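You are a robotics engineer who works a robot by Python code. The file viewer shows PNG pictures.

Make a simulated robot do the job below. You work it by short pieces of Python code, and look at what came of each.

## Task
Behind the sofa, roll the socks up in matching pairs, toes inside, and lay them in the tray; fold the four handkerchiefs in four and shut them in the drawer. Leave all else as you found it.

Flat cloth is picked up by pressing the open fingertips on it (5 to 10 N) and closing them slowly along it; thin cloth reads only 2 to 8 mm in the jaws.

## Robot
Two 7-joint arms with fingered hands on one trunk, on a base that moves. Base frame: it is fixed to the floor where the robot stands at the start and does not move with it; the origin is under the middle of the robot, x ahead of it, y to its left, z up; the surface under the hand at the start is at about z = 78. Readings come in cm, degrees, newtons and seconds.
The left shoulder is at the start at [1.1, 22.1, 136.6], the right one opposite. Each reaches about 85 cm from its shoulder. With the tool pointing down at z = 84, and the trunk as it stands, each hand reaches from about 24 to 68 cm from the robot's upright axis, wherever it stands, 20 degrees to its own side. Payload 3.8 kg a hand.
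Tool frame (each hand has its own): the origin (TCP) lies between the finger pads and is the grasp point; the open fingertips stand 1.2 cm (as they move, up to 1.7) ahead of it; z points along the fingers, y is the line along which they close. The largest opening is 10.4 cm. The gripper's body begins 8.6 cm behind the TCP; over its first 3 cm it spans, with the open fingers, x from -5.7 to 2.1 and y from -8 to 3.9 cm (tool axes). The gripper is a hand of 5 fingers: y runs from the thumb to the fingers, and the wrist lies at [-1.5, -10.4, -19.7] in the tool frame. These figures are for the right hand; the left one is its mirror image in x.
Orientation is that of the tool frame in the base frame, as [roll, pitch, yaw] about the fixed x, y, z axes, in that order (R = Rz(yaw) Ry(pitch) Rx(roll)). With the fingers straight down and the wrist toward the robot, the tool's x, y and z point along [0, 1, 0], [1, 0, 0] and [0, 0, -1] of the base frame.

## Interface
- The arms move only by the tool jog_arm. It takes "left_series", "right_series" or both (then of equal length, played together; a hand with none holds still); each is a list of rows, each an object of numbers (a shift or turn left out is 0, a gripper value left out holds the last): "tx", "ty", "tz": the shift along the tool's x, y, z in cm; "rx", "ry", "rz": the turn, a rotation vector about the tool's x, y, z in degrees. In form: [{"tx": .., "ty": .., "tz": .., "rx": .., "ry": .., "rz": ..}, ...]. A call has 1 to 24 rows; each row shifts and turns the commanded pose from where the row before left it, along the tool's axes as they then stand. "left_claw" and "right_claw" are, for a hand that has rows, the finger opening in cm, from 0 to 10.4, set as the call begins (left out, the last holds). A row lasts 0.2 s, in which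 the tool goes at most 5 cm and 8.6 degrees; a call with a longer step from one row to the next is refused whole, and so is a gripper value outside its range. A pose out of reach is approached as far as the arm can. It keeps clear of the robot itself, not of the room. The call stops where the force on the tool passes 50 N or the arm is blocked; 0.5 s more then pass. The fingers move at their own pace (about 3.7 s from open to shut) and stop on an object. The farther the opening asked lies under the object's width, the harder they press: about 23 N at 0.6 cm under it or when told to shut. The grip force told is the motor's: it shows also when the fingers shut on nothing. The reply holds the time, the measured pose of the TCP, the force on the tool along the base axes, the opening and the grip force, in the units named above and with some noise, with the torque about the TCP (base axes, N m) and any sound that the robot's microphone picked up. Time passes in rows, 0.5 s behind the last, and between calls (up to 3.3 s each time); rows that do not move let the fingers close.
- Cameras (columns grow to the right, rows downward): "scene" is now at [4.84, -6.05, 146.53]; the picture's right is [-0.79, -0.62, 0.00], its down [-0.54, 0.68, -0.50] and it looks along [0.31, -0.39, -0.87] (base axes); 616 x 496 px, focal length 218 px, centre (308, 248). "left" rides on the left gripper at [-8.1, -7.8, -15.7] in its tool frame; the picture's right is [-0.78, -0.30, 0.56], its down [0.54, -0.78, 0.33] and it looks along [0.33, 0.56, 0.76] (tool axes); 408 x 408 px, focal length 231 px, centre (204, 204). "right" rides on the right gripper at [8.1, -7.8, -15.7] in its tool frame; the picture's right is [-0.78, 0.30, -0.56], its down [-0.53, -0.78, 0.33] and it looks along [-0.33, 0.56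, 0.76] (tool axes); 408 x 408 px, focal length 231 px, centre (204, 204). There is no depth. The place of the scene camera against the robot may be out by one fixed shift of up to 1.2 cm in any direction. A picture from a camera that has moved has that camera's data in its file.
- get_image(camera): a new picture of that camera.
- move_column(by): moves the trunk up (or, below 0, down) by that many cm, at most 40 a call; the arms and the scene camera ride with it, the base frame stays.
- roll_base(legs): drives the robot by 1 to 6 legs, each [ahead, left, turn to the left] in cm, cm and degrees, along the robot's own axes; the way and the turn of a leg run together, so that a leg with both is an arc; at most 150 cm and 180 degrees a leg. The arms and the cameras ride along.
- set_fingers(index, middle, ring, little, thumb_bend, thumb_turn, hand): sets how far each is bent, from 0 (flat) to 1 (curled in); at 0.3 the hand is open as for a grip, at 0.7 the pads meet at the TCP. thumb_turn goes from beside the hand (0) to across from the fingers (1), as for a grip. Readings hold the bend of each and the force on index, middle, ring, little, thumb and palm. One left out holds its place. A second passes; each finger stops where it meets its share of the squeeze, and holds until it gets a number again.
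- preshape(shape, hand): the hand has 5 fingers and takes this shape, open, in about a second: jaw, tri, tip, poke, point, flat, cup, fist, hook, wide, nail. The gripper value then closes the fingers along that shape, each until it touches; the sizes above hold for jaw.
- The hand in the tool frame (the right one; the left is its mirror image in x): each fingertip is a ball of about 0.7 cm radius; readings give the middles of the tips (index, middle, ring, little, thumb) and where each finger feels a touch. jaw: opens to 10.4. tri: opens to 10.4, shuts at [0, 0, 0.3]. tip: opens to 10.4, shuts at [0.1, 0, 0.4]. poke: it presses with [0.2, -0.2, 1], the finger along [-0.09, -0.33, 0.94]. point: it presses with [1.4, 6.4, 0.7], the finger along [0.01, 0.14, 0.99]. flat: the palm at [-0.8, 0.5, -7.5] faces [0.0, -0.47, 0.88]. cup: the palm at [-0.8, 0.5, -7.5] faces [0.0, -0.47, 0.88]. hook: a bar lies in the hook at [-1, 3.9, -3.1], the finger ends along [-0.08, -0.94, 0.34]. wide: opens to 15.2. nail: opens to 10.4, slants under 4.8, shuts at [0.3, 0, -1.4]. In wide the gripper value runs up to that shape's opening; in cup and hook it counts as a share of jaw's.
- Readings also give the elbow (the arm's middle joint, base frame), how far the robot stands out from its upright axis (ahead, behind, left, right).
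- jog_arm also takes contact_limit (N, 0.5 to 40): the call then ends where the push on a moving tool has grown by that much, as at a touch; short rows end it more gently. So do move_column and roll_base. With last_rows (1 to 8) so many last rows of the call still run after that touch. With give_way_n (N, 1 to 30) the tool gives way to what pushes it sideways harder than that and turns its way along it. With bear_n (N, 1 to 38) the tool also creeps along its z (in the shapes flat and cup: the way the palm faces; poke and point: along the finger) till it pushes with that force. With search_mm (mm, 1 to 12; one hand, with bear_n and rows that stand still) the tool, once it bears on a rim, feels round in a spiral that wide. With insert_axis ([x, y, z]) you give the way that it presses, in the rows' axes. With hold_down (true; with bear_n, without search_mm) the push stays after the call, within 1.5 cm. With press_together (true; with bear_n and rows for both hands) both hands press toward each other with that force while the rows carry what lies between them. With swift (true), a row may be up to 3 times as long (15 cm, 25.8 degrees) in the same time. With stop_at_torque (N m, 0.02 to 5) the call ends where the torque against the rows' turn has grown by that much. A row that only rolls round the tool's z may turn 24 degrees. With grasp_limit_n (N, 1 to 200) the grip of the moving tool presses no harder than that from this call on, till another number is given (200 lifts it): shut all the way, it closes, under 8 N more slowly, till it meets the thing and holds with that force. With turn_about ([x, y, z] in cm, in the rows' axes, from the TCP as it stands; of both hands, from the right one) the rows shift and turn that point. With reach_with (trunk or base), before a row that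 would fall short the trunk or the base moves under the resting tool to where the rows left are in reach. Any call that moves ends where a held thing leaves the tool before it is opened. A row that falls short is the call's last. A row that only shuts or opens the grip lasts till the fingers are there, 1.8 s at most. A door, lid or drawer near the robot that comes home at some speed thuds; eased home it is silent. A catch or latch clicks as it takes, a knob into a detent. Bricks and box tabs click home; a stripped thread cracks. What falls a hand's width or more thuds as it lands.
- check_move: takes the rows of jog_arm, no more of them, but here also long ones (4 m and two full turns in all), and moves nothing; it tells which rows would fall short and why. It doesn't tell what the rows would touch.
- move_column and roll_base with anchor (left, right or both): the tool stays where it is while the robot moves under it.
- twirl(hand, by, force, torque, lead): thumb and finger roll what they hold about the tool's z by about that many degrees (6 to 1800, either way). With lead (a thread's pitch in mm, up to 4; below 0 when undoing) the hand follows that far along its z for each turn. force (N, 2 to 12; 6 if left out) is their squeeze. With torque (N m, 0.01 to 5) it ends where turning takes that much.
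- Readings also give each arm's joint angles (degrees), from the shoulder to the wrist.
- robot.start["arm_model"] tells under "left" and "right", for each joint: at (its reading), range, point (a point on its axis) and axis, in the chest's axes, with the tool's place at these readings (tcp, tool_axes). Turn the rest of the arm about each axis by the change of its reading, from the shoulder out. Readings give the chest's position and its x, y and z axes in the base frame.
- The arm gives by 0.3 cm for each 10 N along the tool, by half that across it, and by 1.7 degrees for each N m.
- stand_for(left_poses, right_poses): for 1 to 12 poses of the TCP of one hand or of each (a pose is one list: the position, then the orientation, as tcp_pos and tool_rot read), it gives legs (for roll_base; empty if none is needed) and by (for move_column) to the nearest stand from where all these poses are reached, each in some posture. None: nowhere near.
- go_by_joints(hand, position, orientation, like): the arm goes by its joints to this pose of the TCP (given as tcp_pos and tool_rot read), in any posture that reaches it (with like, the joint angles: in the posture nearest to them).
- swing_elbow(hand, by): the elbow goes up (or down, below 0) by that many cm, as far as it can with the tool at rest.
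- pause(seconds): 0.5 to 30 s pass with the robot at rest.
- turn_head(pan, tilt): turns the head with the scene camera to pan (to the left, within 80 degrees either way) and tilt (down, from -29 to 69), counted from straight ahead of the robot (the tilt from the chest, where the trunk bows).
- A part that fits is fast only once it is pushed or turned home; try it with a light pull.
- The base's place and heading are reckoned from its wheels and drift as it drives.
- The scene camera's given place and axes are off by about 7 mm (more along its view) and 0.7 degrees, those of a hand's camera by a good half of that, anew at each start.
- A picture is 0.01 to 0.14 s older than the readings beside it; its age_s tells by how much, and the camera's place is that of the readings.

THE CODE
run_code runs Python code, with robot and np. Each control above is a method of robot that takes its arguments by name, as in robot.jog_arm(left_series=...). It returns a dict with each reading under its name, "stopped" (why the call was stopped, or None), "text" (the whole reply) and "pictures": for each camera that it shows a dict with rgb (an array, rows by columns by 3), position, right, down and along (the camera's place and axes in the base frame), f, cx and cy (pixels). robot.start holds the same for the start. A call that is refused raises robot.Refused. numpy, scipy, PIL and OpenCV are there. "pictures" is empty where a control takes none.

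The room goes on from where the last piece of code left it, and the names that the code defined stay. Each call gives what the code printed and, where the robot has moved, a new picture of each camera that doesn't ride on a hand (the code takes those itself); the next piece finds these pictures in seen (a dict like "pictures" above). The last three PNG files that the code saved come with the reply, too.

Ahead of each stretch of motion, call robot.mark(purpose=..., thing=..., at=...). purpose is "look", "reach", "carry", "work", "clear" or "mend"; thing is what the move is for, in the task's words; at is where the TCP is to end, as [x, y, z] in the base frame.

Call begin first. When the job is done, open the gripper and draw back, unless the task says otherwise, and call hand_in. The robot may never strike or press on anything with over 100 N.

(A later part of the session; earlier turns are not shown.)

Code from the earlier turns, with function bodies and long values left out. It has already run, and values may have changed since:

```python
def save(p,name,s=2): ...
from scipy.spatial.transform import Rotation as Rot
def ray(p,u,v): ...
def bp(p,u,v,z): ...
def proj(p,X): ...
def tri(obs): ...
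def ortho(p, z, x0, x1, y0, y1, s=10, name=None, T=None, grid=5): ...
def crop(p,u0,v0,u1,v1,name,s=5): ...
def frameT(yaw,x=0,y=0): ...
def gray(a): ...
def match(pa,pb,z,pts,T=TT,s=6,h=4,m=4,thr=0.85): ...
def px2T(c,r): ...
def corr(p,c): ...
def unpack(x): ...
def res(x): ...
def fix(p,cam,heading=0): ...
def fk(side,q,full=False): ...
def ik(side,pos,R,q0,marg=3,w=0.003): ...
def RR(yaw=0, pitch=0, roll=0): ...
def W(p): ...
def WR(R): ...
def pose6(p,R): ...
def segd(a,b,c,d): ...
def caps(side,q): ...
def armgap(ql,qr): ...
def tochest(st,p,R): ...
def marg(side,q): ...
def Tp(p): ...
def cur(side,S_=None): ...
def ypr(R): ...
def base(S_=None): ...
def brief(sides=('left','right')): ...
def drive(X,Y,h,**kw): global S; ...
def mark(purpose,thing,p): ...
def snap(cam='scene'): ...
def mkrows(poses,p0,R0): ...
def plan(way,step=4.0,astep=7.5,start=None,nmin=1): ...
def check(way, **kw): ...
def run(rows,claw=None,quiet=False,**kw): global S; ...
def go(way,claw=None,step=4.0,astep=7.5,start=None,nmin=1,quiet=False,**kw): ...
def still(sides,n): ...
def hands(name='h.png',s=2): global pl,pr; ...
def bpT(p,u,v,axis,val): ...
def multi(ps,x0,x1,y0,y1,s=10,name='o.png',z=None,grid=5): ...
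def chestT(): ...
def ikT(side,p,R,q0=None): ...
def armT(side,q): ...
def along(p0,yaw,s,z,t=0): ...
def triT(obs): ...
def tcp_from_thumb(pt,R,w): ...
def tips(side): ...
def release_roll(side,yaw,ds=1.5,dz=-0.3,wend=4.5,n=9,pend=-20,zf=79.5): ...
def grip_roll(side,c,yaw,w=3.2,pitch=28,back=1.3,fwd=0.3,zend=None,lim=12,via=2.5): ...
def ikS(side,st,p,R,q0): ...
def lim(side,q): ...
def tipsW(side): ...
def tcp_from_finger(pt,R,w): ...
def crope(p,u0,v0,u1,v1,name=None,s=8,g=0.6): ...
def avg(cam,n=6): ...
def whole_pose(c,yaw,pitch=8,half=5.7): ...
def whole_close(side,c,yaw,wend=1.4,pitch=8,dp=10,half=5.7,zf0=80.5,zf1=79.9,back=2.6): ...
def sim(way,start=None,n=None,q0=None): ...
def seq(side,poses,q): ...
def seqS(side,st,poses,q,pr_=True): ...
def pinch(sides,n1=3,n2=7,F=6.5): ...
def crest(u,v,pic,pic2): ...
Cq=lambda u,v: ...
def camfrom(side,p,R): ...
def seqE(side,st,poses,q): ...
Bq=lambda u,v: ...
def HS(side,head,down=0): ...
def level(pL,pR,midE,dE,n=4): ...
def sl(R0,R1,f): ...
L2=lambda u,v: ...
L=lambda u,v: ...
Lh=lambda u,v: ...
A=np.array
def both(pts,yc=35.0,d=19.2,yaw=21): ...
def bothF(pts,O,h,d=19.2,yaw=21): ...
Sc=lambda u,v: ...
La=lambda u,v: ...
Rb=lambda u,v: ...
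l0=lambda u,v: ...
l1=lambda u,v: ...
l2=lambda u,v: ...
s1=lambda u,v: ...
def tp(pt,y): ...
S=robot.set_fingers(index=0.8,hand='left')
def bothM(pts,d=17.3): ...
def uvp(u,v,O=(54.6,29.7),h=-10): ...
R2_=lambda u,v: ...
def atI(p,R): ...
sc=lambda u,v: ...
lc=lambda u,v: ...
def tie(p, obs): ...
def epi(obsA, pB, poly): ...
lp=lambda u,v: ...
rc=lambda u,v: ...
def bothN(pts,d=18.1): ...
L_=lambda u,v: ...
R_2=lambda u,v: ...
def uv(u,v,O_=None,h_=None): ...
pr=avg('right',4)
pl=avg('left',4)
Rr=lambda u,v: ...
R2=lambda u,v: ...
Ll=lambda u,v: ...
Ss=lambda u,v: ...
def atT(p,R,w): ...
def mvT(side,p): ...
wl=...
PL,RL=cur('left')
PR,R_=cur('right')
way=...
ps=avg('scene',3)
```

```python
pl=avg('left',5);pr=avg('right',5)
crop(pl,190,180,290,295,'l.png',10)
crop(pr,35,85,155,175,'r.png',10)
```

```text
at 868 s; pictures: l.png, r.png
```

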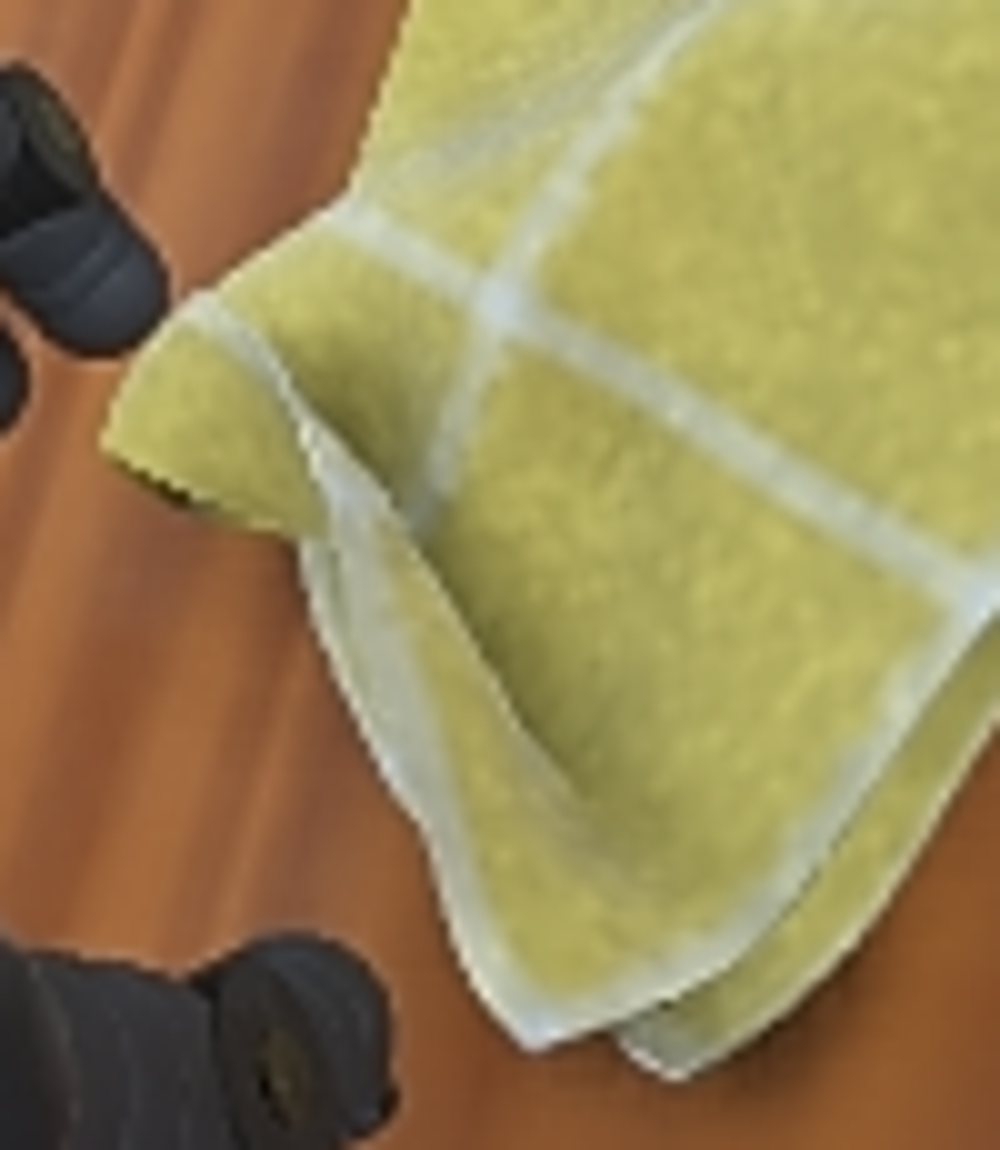

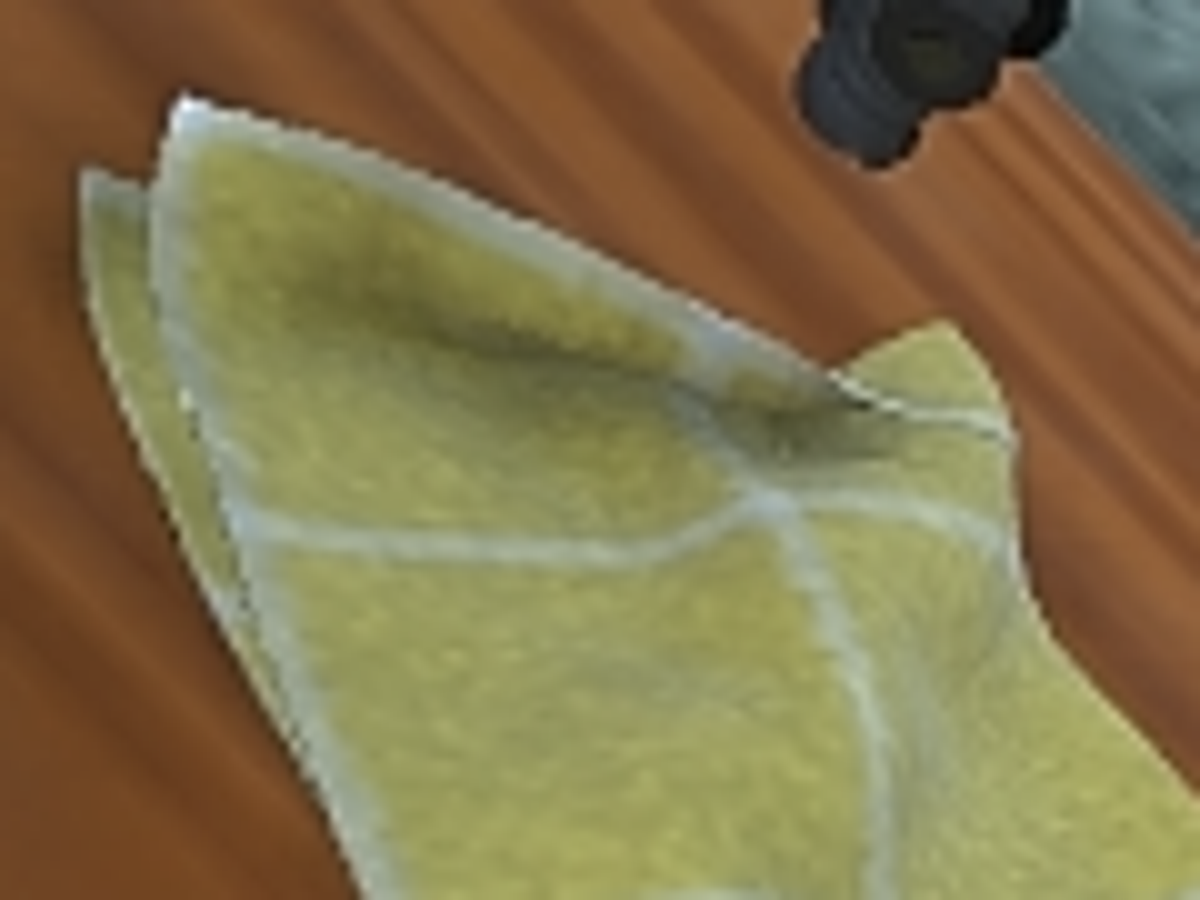

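```python
La=lambda u,v:(pl,190+u/10,180+v/10);Ra=lambda u,v:(pr,35+u/10,85+v/10)
for n,o in dict(tip=[La(103,440),Ra(945,322)],lipend=[La(198,305),Ra(1012,438)],fold6=[La(348,210),Ra(1012,560)],x6=[La(497,310),Ra(775,503)],G=[La(535,1048),Ra(183,95)],U=[La(678,1080),Ra(88,172)],hem6=[La(985,600),Ra(235,522)]).items(): print(n,*triT(o))
L2=lambda u,v:(pl,u/2,v/2);R2=lambda u,v:(pr,u/2-408,v/2)
for n,o in dict(hem12=[L2(658,361),R2(970,361)],x12=[L2(560,341),R2(1063,355)],f12=[L2(478,322),R2(1138,349)],hem18=[L2(730,232),R2(1018,467)],x18=[L2(612,238),R2(1108,438)],f18=[L2(530,228),R2(1177,417)],f24=[L2(570,143),R2(1228,490)],D=[L2(758,94),R2(1118,578)],L=[L2(779,99),R2(1068,549)]).items(): print(n,*triT(o))
```

```text
tip [70.56 28.35 80.87] 0.4
lipend [70.22 26.49 80.46] 1.0
fold6 [69.01 24.99 79.73] 1.4
x6 [65.66 26.37 79.98] 0.5
G [62.68 33.16 80.05] 0.2
U [61.86 33.07 79.04] 0.6
hem6 [60.37 28.47 78.4 ] 0.5
hem12 [58.08 22.89 78.17] 1.0
x12 [63.29 21.22 78.38] 1.6
f12 [69.26 19.32 78.92] 0.1
hem18 [56.16 16.95 77.79] 0.0
x18 [61.54 15.5  78.19] 0.3
f18 [66.39 13.78 79.36] 0.1
f24 [65.03  8.16 79.29] 0.1
D [55.82  9.8  77.91] 0.1
L [54.32 12.39 79.18] 3.0
at 868 s; pictures: none, as the robot has not moved
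```

```python
RLs=RR(-48,16,17);RRp=RR(25,21,0)
wa={'left':[atT((65,27,83.5),RLs,5.5),atT((67.9,23.4,82),RLs,5.5),atT((67.9,23.4,79.4),RLs,5.5)],'right':[atT((57,9.6,83),RRp,4.4),atT((61.5,11.0,81.3),RRp,4.4),atT((61.5,11.0,78.85),RRp,4.4)]}
Q=sim(wa,n=1)
```

```text
0 l [66. 27. 85.] e0.0 50j4 [ 59  28 -67  94  30 -47  15] r [58. 10. 85.] e0.0 22j4 [ 36  72 -54 122  22 -30  50] gap 12.1
 1 l [67. 24. 85.] e0.0 44j2 [ 59  21 -68  88  23 -47  19] r [60. 11. 84.] e0.0 27j4 [ 40  68 -56 117  27 -29  44] gap 8.2
 2 l [70. 21. 84.] e0.0 36j2 [ 61  13 -68  76  23 -43  17] r [63. 12. 83.] e0.0 37j4 [ 45  60 -59 107  31 -29  38] gap 3.8
 3 l [70. 21. 81.] e0.0 34j2 [ 59  11 -69  71  21 -39  18] r [64. 12. 80.] e0.0 41j4 [ 43  57 -60 103  27 -26  39] gap 3.4
 3 l [70. 21. 81.] e0.0 34j2 [ 59  11 -69  71  21 -39  18] r [64. 12. 80.] e0.0 41j4 [ 43  57 -60 103  27 -26  39] gap 3.4
at 868 s; pictures: none, as the robot has not moved
```

```python
mark('mend','yellow handkerchief (flatten the fold corner)',atT((71.5,32,79.3),RLs,5.5)[0])
w1={s:wa[s][:2] for s in wa}
go(w1,step=3,quiet=True)
go({'left':[mvT('left',(67.9,23.4,79.4))],'right':[mvT('right',(61.5,11.0,78.8))]},step=0.8)
print(tips('left')[4].round(2),tips('right')[4].round(2))
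if S['right_force'][2]>1.5 and S['left_force'][2]<2:
    go({'left':[mvT('left',(69.8,28,79.4))]},step=0.7)
    print(tips('left')[4].round(2))
hands()
```

```text
t 870.5 stopped: None base [ 7.4 30.   0.1] chest [  7.9  29.9 116.6] bow 7.2
  left [70.11 20.78 80.52] ypr [-47.9  15.9  17. ] F [ 0.1 -0.3 -0.4] w 5.54 g 0.0 ff [0.0, 0.0, 0.0, 0.1, 0.0, 0.1] q [59, 10, -68, 71, 21, -40, 17]
  right [64.1  12.21 80.24] ypr [25.1 20.9 -0.2] F [ 0.1 -0.2  3.4] w 4.39 g 0.0 ff [0.0, 0.0, 0.1, 0.1, 0.0, 0.0] q [42, 57, -58, 103, 28, -26, 37]
  ! left joints allow a turn about the tool's z of: [70.0, -80.0]
  ! right joints allow a turn about the tool's z of: [220.0, -10.0]
[67.97 23.33 79.33] [61.61 11.09 78.85]
t 872.5 stopped: None base [ 7.4 30.   0.1] chest [  7.9  29.9 116.5] bow 7.3
  left [71.94 25.55 80.54] ypr [-47.8  15.9  17.1] F [-0.2 -0.8 -0.2] w 5.54 g 0.1 ff [0.0, 0.0, 0.0, 0.0, 0.0, 0.0] q [61, 16, -69, 72, 27, -36, 13]
  ! left joints allow a turn about the tool's z of: [70.0, -90.0]
[69.8  28.09 79.35]
at 873 s; pictures: scene, h.png
```

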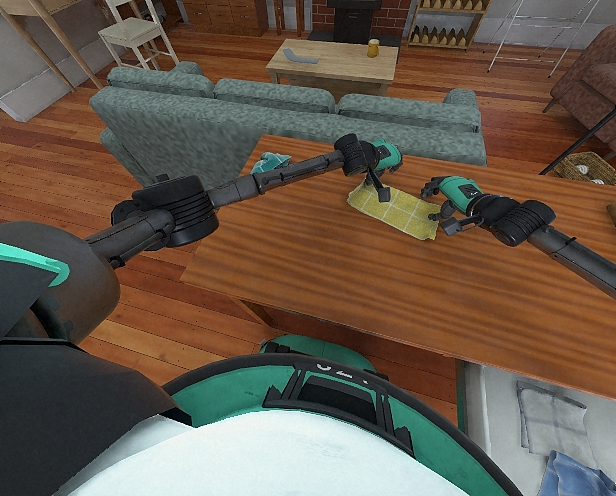

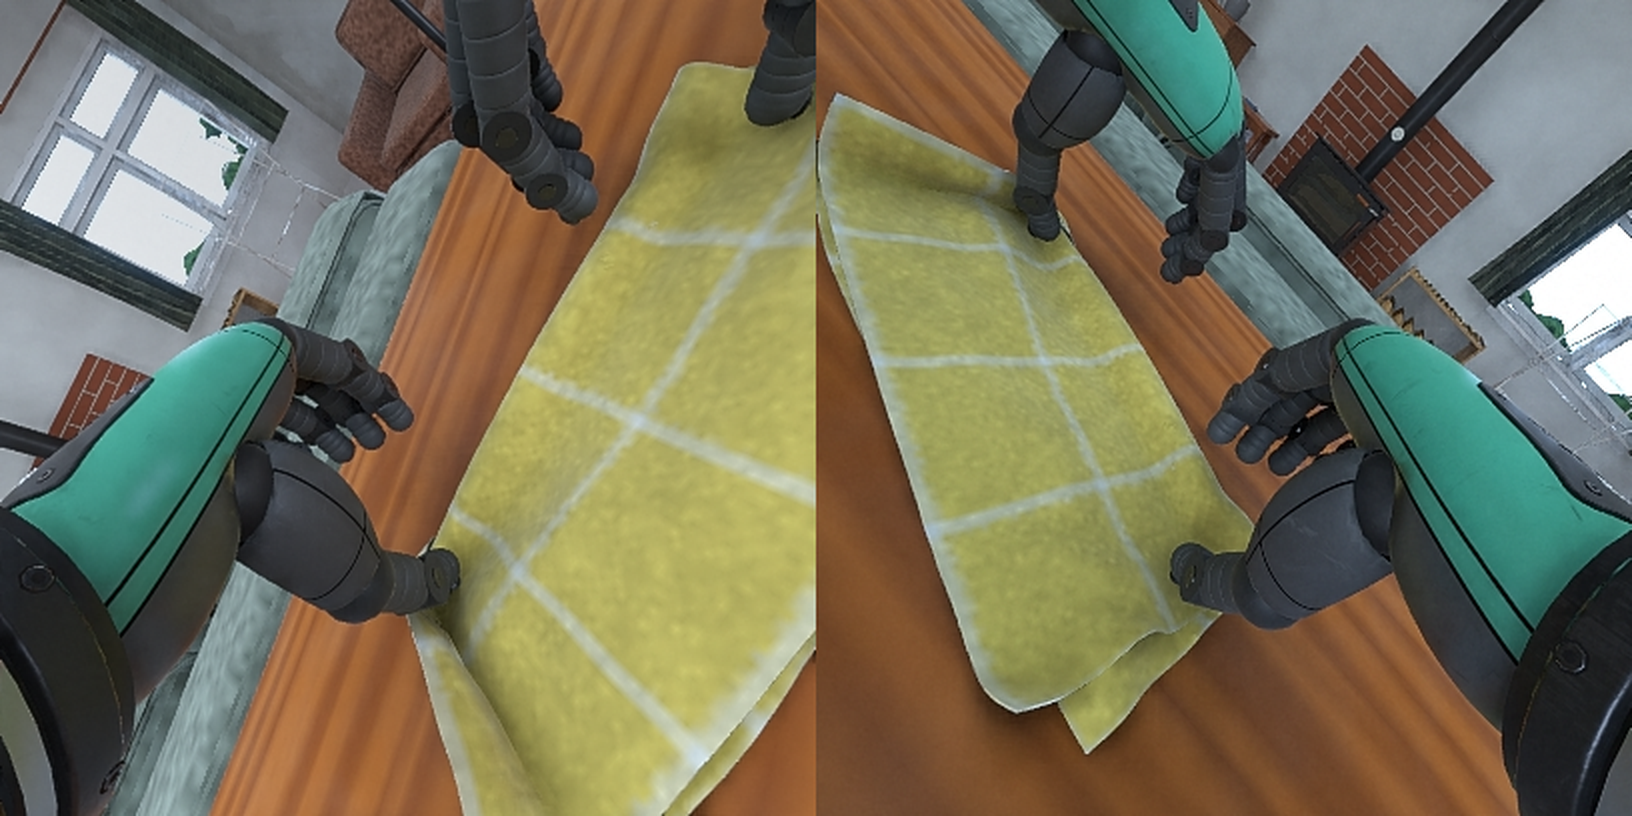

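```python
go({'left':[mvT('left',(70.6,30.5,79.35)),mvT('left',(71.6,33.6,79.3)),mvT('left',(71.5,35,81.5))]},step=0.7)
print(tips('left')[4].round(2))
hands();ps=snap('scene');multi([ps,pl,pr],48,80,2,40,s=14,name='o.png',grid=5)
```

```text
t 876.0 stopped: None base [ 7.4 30.   0.1] chest [  7.9  29.9 116.5] bow 7.3
  left [73.65 32.39 82.74] ypr [-47.8  16.   17.1] F [ 0.1 -0.5 -0.1] w 5.53 g 0.0 ff [0.0, 0.0, 0.0, 0.1, 0.0, 0.1] q [63, 26, -69, 76, 39, -34, 5]
  ! left joints allow a turn about the tool's z of: [70.0, -130.0]
[71.52 34.94 81.54]
at 876 s; pictures: scene, h.png, o.png
```

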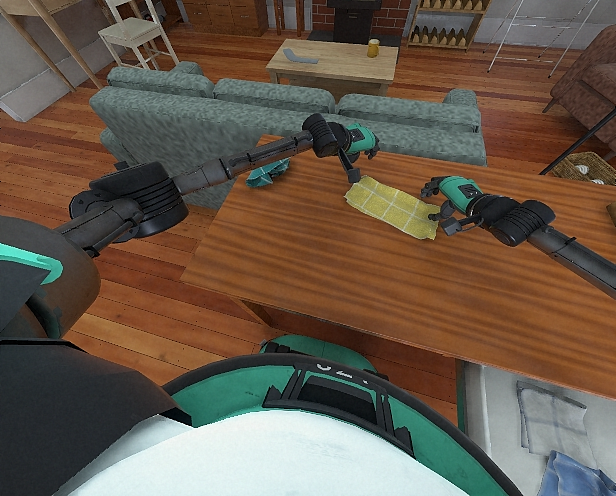

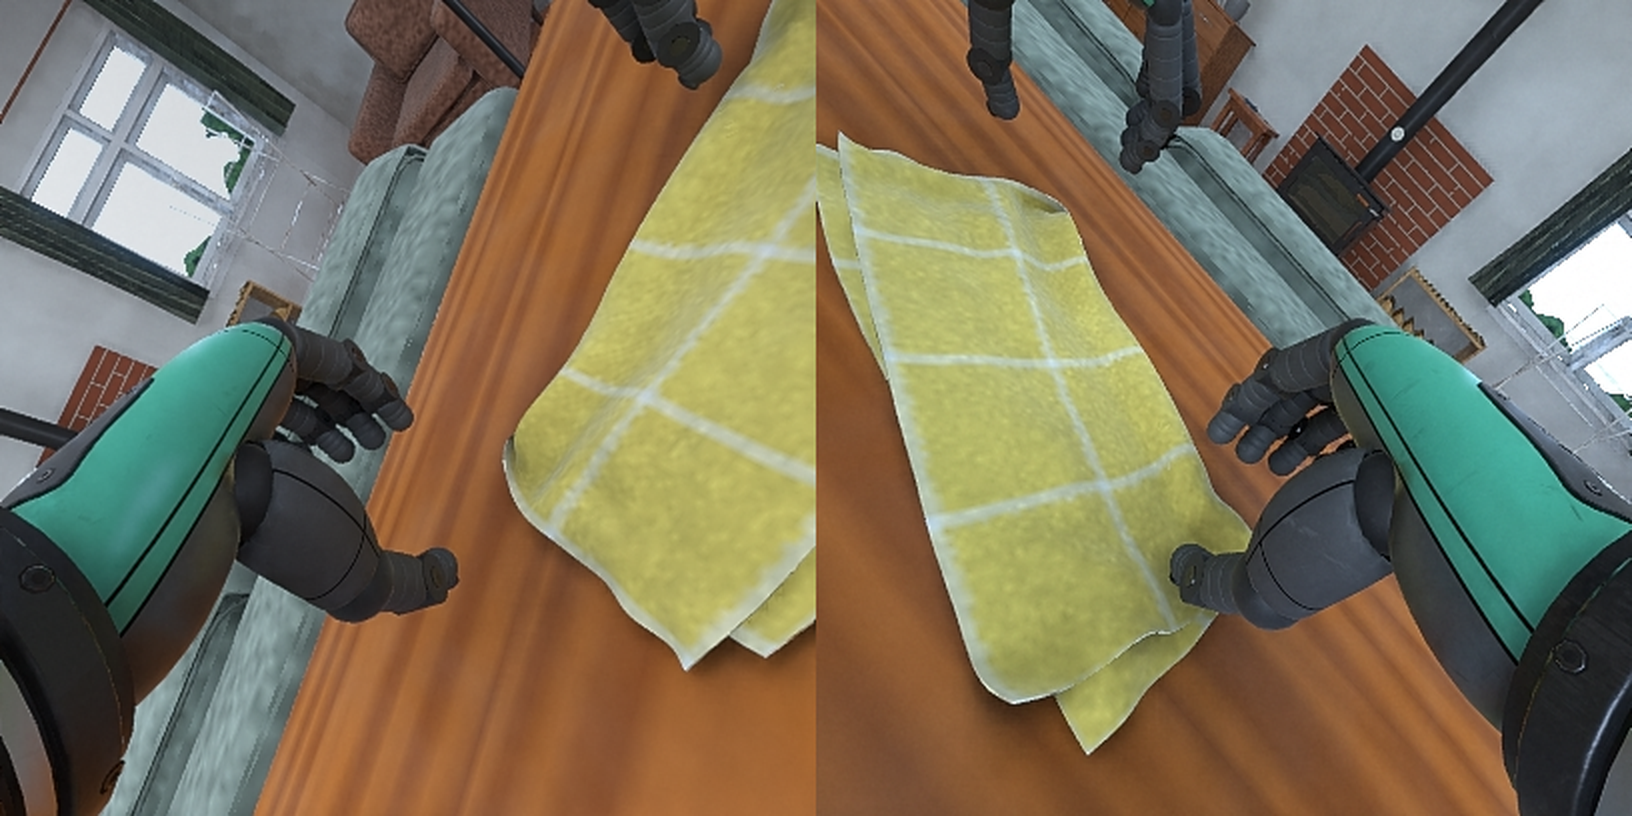

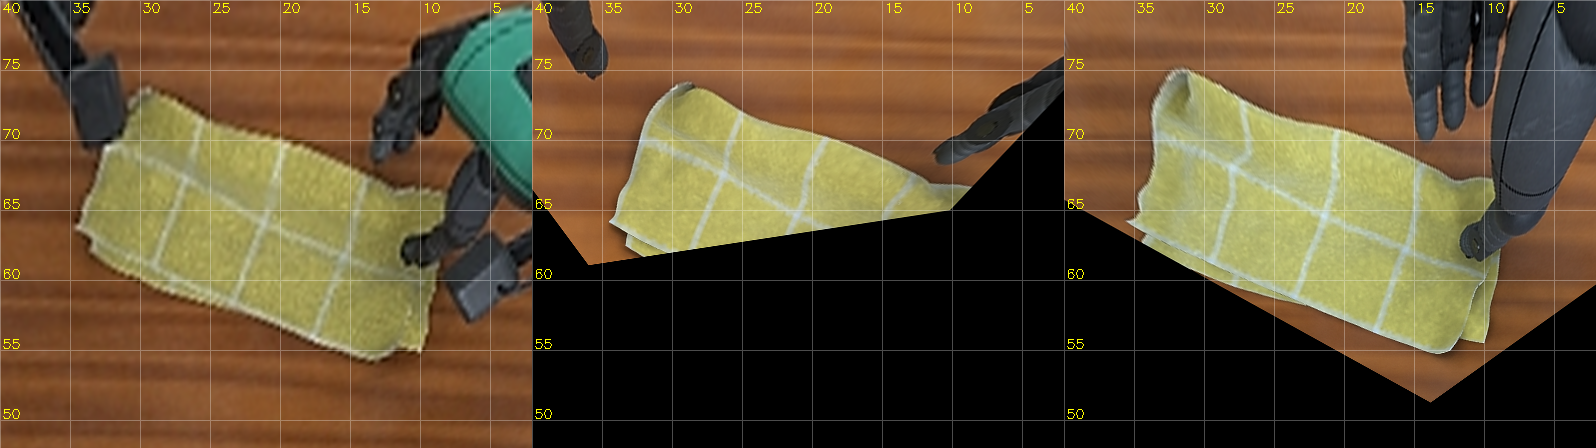

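```python
def pre(p,yaw,b1):
    b0=base();a=Rot.from_euler('z',b0[2]-b1[2],degrees=True);q=a.apply([p[0]-b1[0],p[1]-b1[1],0]);return A([q[0]+b0[0],q[1]+b0[1],p[2]]),yaw+b0[2]-b1[2]
b1=(6.0,28,-18)
pL_,yL=pre((64,21.5,85),-106,b1);pR_,yR=pre((48,-2,89),45,b1);print(pL_,yL,pR_,yR)
PR,R_=cur('right')
way={'left':[(A([71,35,84.5]),RR(-56,12,12)),(A([67,39,85.5]),RR(-72,6,6)),(pL_,RR(yL,1,0))],'right':[(PR+A([0,0,2.2]),R_),(A([60,12,86.5]),RR(42,18)),(pR_,RR(yR,14))]}
Q=sim(way,n=2)
seqS('left',b1,[(A([64,21.5,85]),RR(-106,1)),(A([64.4,20.8,79.2]),RR(-108,0)),(A([64.4,20.8,86]),RR(-108,0)),(A([60,22,93]),RR(-108,0))],Q['left'])
```

```text
[64.51443721 41.85005076 85.        ] -87.9 [56.6070816  14.54210819 89.        ] 63.099999999999994
 0 l [72. 34. 84.] e0.0 54j2 [ 65  31 -69  79  57 -37 -10] r [64. 12. 82.] e0.0 39j4 [ 44  58 -58 105  30 -28  36] gap 17.2
 2 l [69. 37. 85.] e0.0 59j2 [ 66  36 -65  80  81 -47 -36] r [62. 12. 85.] e0.0 36j4 [ 53  65 -65 108  56 -25  15] gap 19.9
 4 l [66. 40. 85.] e0.0 54j6 [ 67  36 -62  75  93 -61 -53] r [59. 12. 87.] e0.0 34j4 [ 55  69 -63 110  88 -30 -20] gap 21.9
 6 l [65. 42. 85.] e0.0 42j6 [ 69  33 -62  67  98 -73 -65] r [57. 15. 89.] e0.0 36j4 [ 57  66 -61 108 101 -43 -38] gap 21.2
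 6 l [65. 42. 85.] e0.0 42j6 [ 69  33 -62  67  98 -73 -65] r [57. 15. 89.] e0.0 36j4 [ 57  66 -61 108 101 -43 -38] gap 21.2
   left 0.0/42j6 0.0/44j6 0.0/40j6 0.0/37j6 [ 73  40 -61  83 100 -78 -53]
at 876 s; pictures: none, as the robot has not moved
```

```python
mark('reach','yellow handkerchief (second fold)',(64,21.5,85))
go(way,step=3.5,astep=7.5,quiet=True)
if S['stopped']: print(S['stopped']);brief()
else:
    drive(*b1)
    hands();ps=avg('scene',3);multi([ps,pl,pr],48,80,2,40,s=14,name='o.png',grid=5);print(tips('left').round(1))
```

```text
t 879.3 stopped: None base [  5.9  27.6 -18.3] chest [  6.6  27.7 116.6] bow 7.2
  left [64.09 21.17 84.96] ypr [-106.5    1.2   -0.2] F [-0.1 -0.5 -0.2] w 5.53 g 0.0 ff [0.0, 0.0, 0.0, 0.0, 0.0, 0.0] q [73, 34, -68, 66, 103, -71, -66]
  right [47.78 -2.3  88.89] ypr [44.4 14.3  0.1] F [ 0.2 -0.2  0.2] w 4.43 g 0.0 ff [0.0, 0.0, 0.0, 0.1, 0.0, 0.0] q [65, 67, -70, 108, 105, -39, -39]
[[62.5 18.  84.7]
 [64.2 17.5 84.7]
 [65.7 16.9 85. ]
 [67.1 16.4 86.2]
 [65.1 24.5 84.6]]
at 879 s; pictures: scene, h.png, o.png
```

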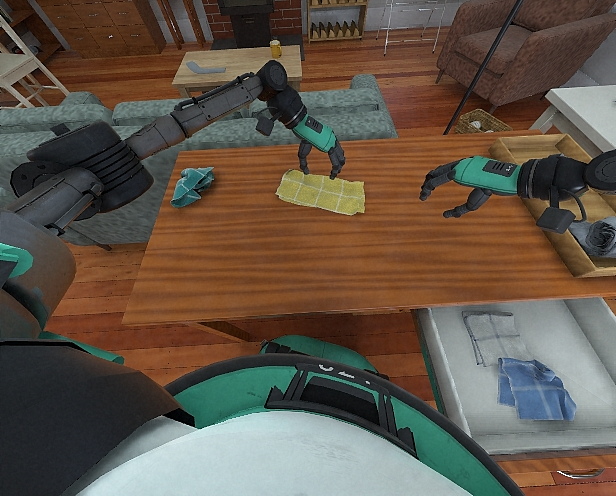

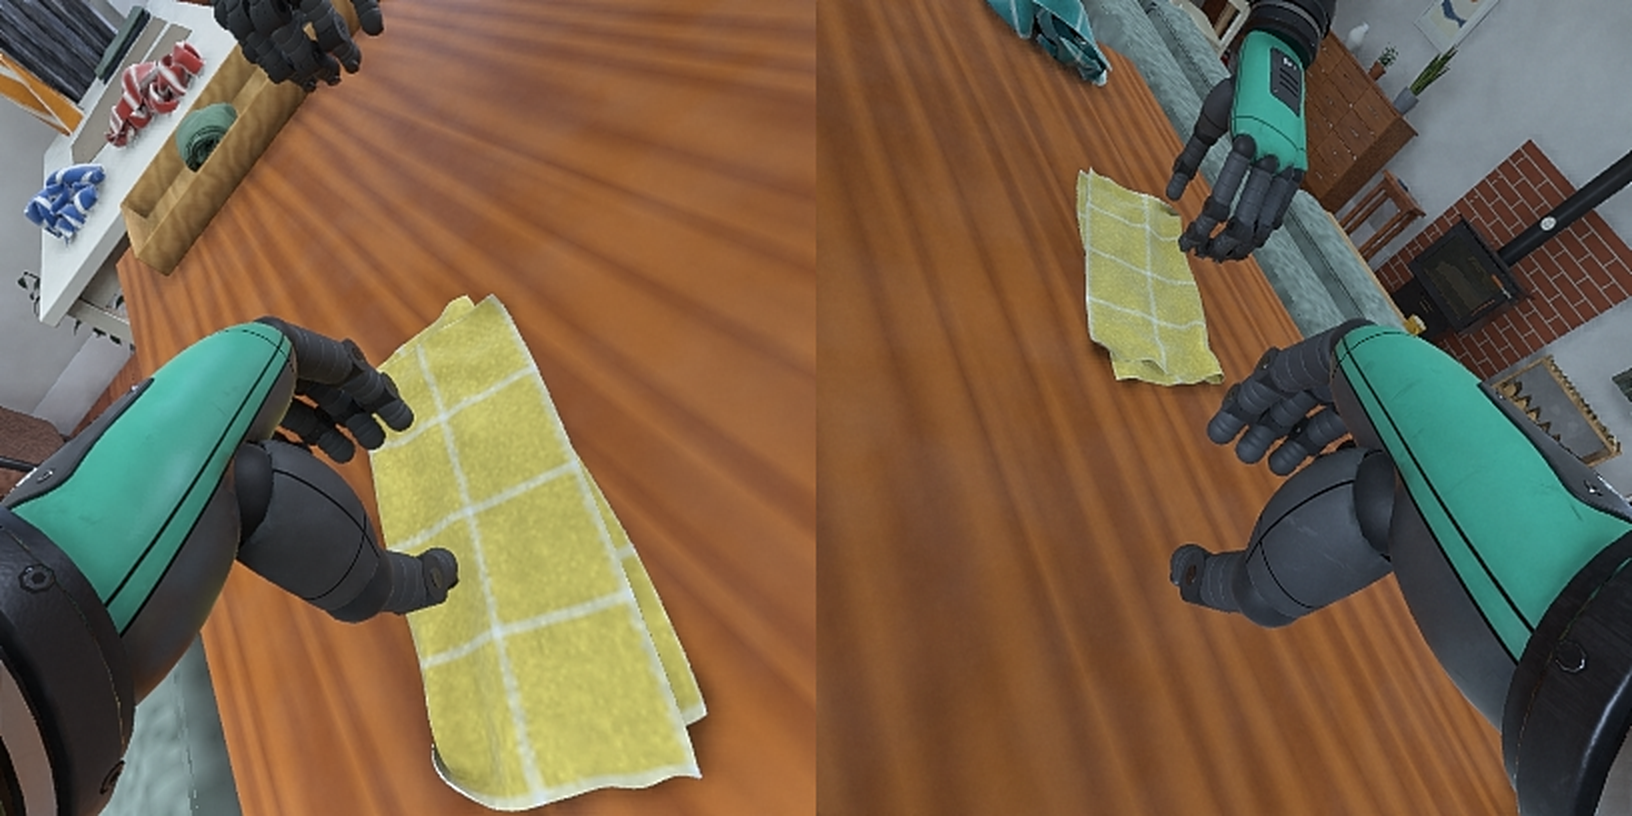

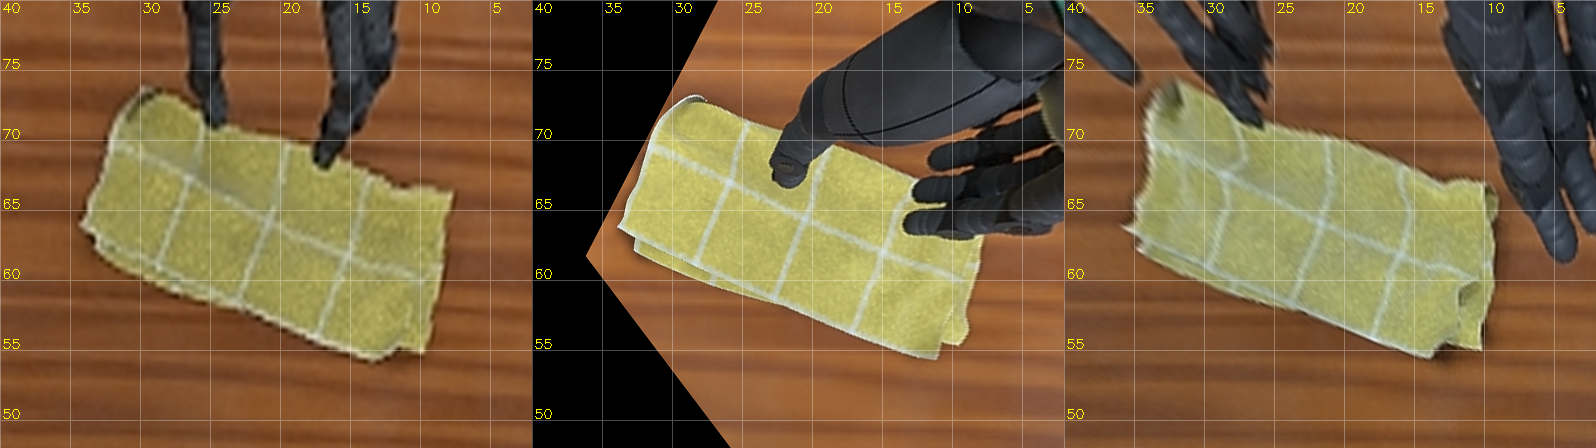

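```python
RB=RR(-108.5,0,0)
go({'left':[(A([64.5,20.5,81.5]),RB),(A([64.5,20.4,79.8]),RB)]},step=2,quiet=True,grasp_limit_n=19)
mark('work','yellow handkerchief (second fold)',(64.5,20.4,79))
pinch(['left'],F=9,n2=9)
print(S['left_fingertips'])
go({'left':[(A([64.5,20.4,82.0]),RB)]},step=1.0,grasp_limit_n=14)
print(S['left_fingertips'])
hands();ps=avg('scene',2);crop(ps,260,140,380,230,'s.png',10);crop(pr,110,60,230,210,'r.png',8)
```

```text
contact z [np.float64(79.1)]
t 886.3 stopped: None base [  5.9  27.6 -18.3] chest [  6.4  27.7 116.6] bow 7.2
  left [64.52 20.29 79.15] ypr [-108.3    0.3    0.5] F [ 0.4 -0.3 10.5] w 0.0 g 19.5 ff [0.0, 0.0, 0.0, 0.0, 0.0, 0.0] q [69, 28, -68, 56, 101, -68, -74]
  ! left joints allow a turn about the tool's z of: [20.0, -200.0]
[[-0.19, 0.46, 0.43], [1.13, -0.01, 0.43], [2.77, -0.03, 0.13], [4.26, 0.17, -1.2], [-0.04, -1.02, 0.3]]
t 887.3 stopped: None base [  5.9  27.6 -18.3] chest [  6.5  27.7 116.6] bow 7.2
  left [64.48 20.55 81.4 ] ypr [-108.9   -0.5   -0.7] F [-0.2 -0.3 -0.1] w 0.0 g 14.3 ff [0.1, 0.1, 0.1, 0.0, 0.0, 0.0] q [71, 29, -68, 58, 101, -72, -71]
  ! left joints allow a turn about the tool's z of: [30.0, -200.0]
[[-0.63, 0.58, 0.5], [1.15, -0.33, 0.26], [2.77, -0.03, 0.13], [4.26, 0.17, -1.2], [-0.36, -0.84, 0.27]]
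at 887 s; pictures: scene, h.png, s.png, r.png
```

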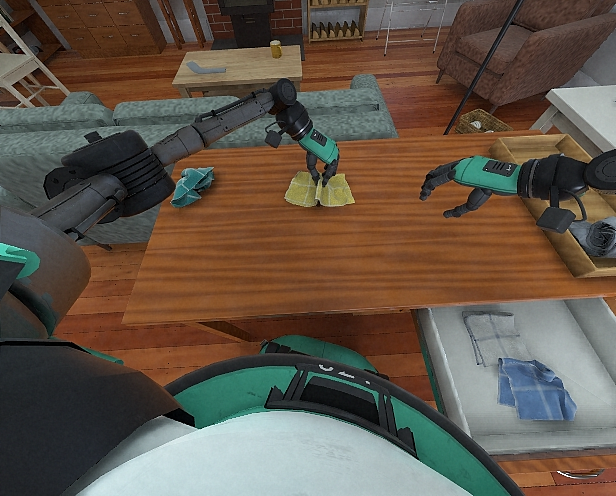

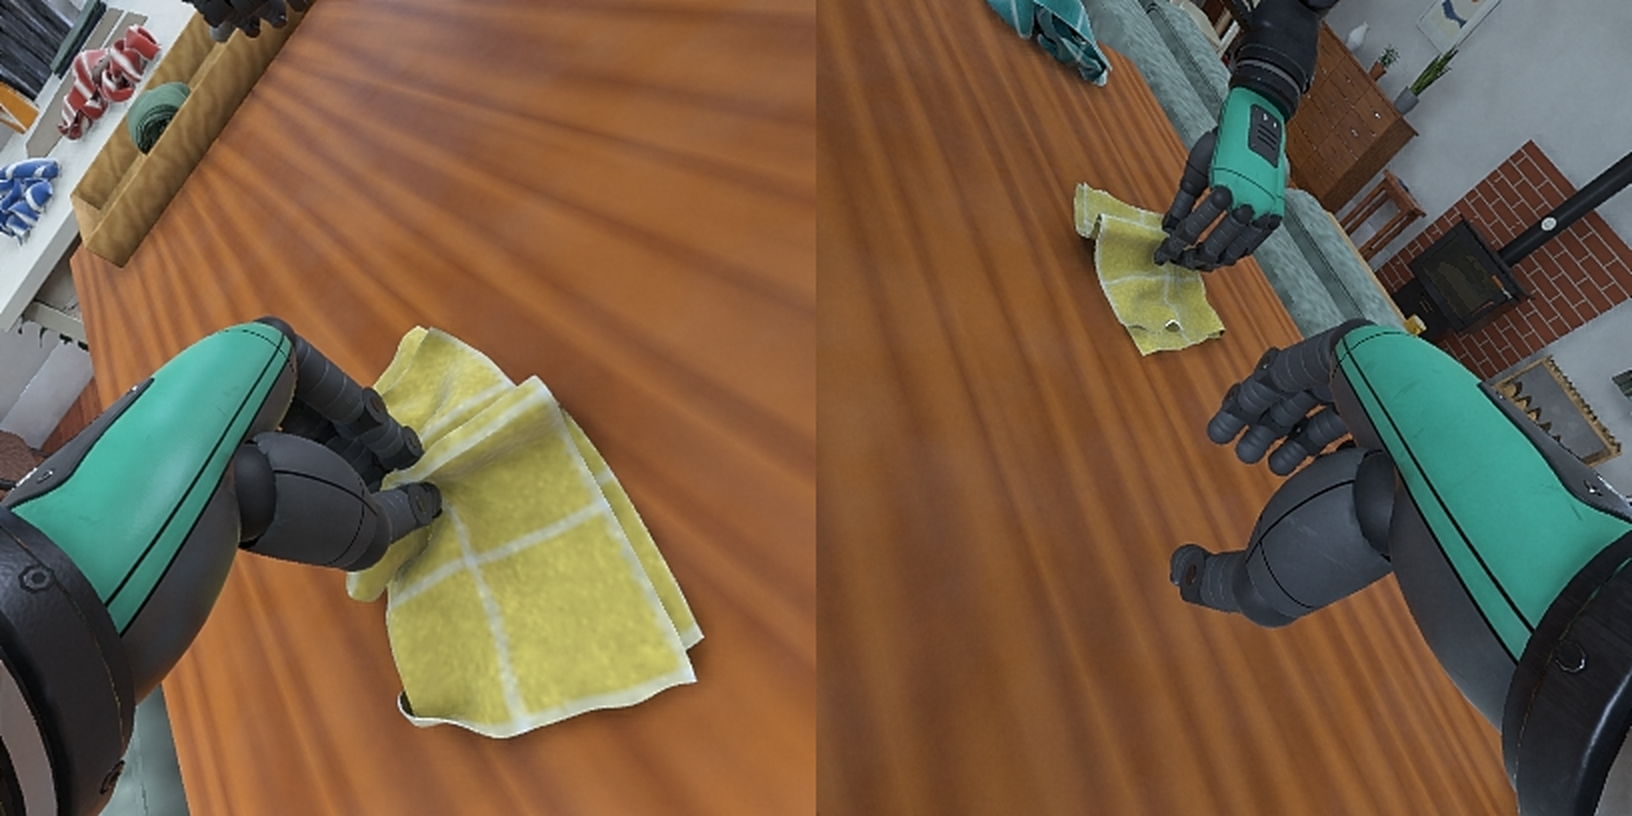

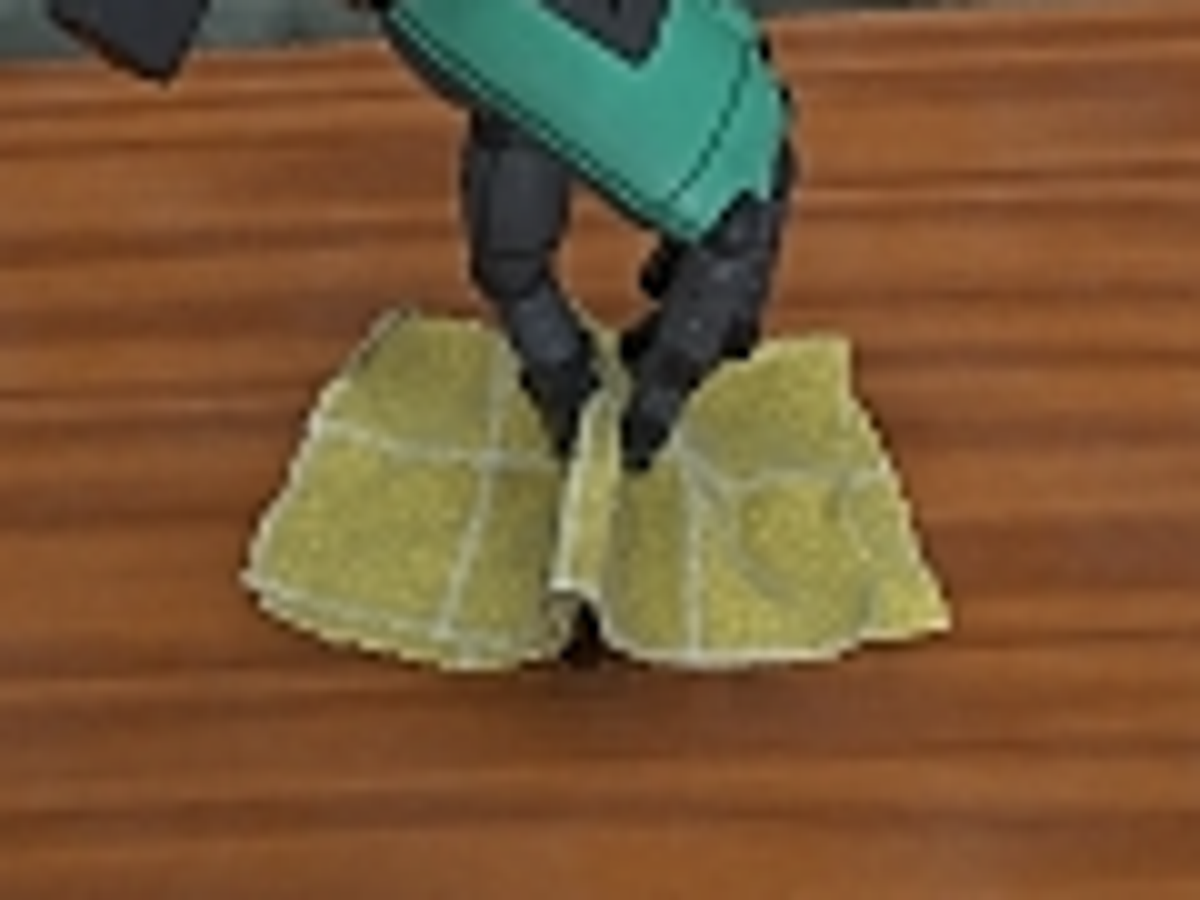

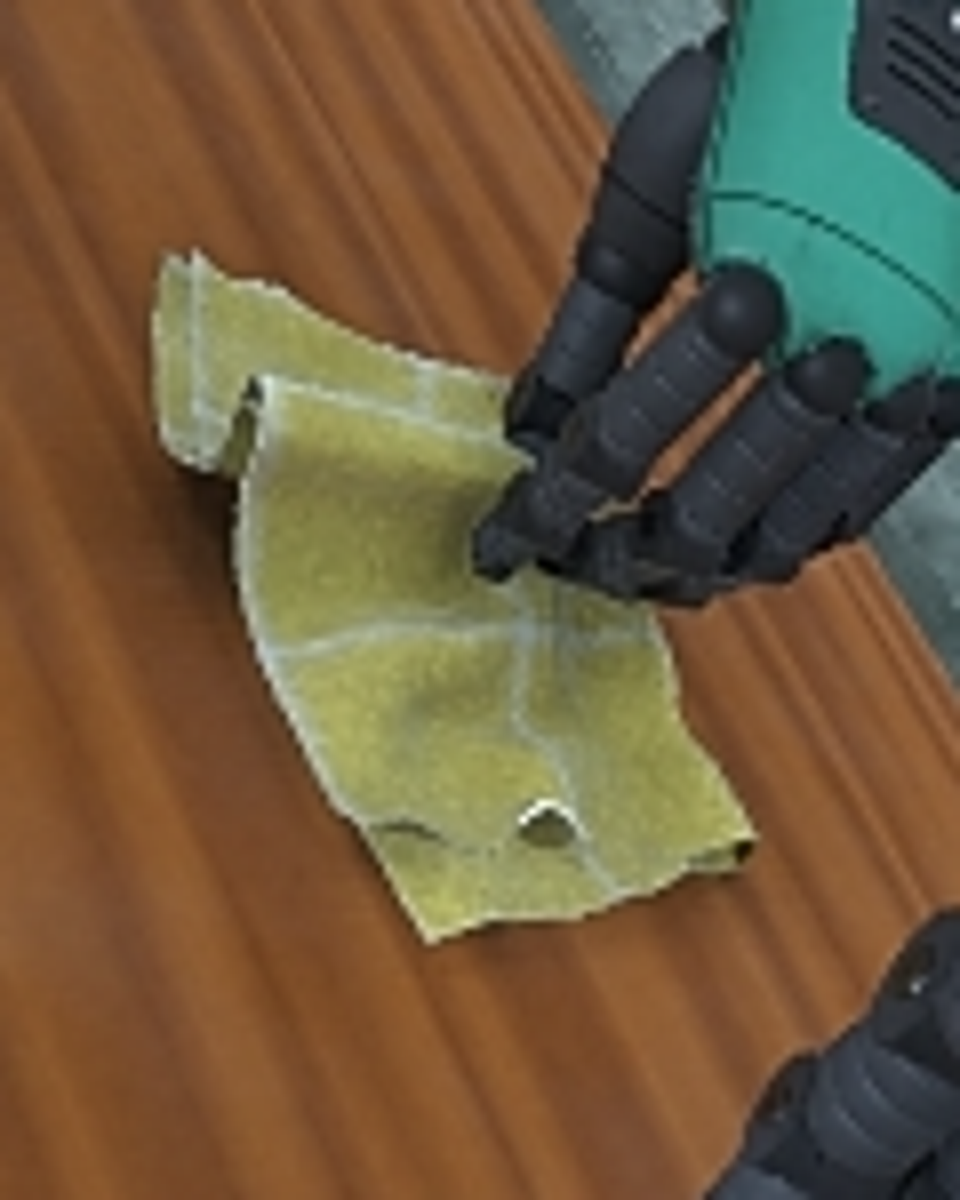

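```python
b2=(-19.6,-20,0)
pR_,yR=pre((16,-57,93),62,b2);print(pR_,yR)
PR,R_=cur('right')
way={'left':[(A([64.3,20.5,86]),RB),(A([63.5,20.7,90]),RB),(A([61.5,21.5,93.2]),RB)],'right':[(PR+(pR_-PR)*f,sl(R_,RR(yR,-2),f)) for f in (0.3,0.65,1)]}
Q=sim(way,n=3)
seqS('left',b2,[(A([35,-10,93]),RR(-90,0)),(A([22,-22,92]),RR(-90,0)),(A([21.3,-24.6,77.5]),RR(-90,0)),(A([21.3,-31.5,71.5]),RR(-90,-2)),(A([21.3,-38.5,66.4]),RR(-90,-4))],Q['left'])
```

```text
[ 28.10062164 -18.69560358  93.        ] 43.7
 0 l [64. 21. 84.] e0.0 42j6 [ 72  30 -67  61 101 -73 -69] r [45. -5. 89.] e0.0 33j4 [ 65  73 -70 111 107 -41 -41] gap 24.6
 3 l [64. 21. 89.] e0.0 39j6 [ 76  34 -66  69 102 -76 -63] r [ 37. -12.  91.] e0.0 27j4 [ 65  91 -69 117 117 -48 -50] gap 32.2
 6 l [62. 22. 93.] e0.0 38j6 [ 77  39 -65  79 102 -77 -56] r [ 28. -19.  93.] e0.0 26j4 [ 66 106 -70 118 124 -57 -61] gap 32.2
 6 l [62. 22. 93.] e0.0 38j6 [ 77  39 -65  79 102 -77 -56] r [ 28. -19.  93.] e0.0 26j4 [ 66 106 -70 118 124 -57 -61] gap 32.2
   left 0.0/39j6 0.0/36j4 0.0/47j4 0.0/38j2 0.0/19j2 [ 57  -4 -85  56  71 -46 -36]
at 887 s; pictures: none, as the robot has not moved
```

```python
mark('carry','yellow handkerchief',(21.3,-38.5,66.4))
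go(way,step=2.6)
print(S['left_fingertips'])
ps=snap('scene');pl=snap('left');crop(ps,250,110,380,240,'s.png',8);crop(pl,150,150,380,380,'l.png',4)
```

```text
t 889.8 stopped: None base [  5.9  27.6 -18.3] chest [  6.5  27.7 116.5] bow 7.2
  left [61.41 21.54 93.22] ypr [-1.083e+02 -1.000e-01  1.000e-01] F [-0.4 -0.6 -0.2] w 0.0 g 14.0 ff [0.0, 0.1, 0.0, 0.0, 0.0, 0.0] q [77, 39, -65, 79, 102, -77, -56]
  right [ 28.06 -18.62  93.01] ypr [43.7 -1.9 -0.2] F [0.2 0.2 0.3] w 4.43 g 0.0 ff [0.0, 0.0, 0.1, 0.0, 0.0, 0.0] q [63, 106, -67, 118, 125, -56, -62]
  ! left joints allow a turn about the tool's z of: [110.0, -220.0]
  ! right joints allow a turn about the tool's z of: [70.0, -150.0]
[[-0.63, 0.58, 0.5], [1.15, -0.33, 0.26], [2.77, -0.03, 0.13], [4.26, 0.17, -1.2], [-0.36, -0.84, 0.27]]
at 890 s; pictures: scene, s.png, l.png
```

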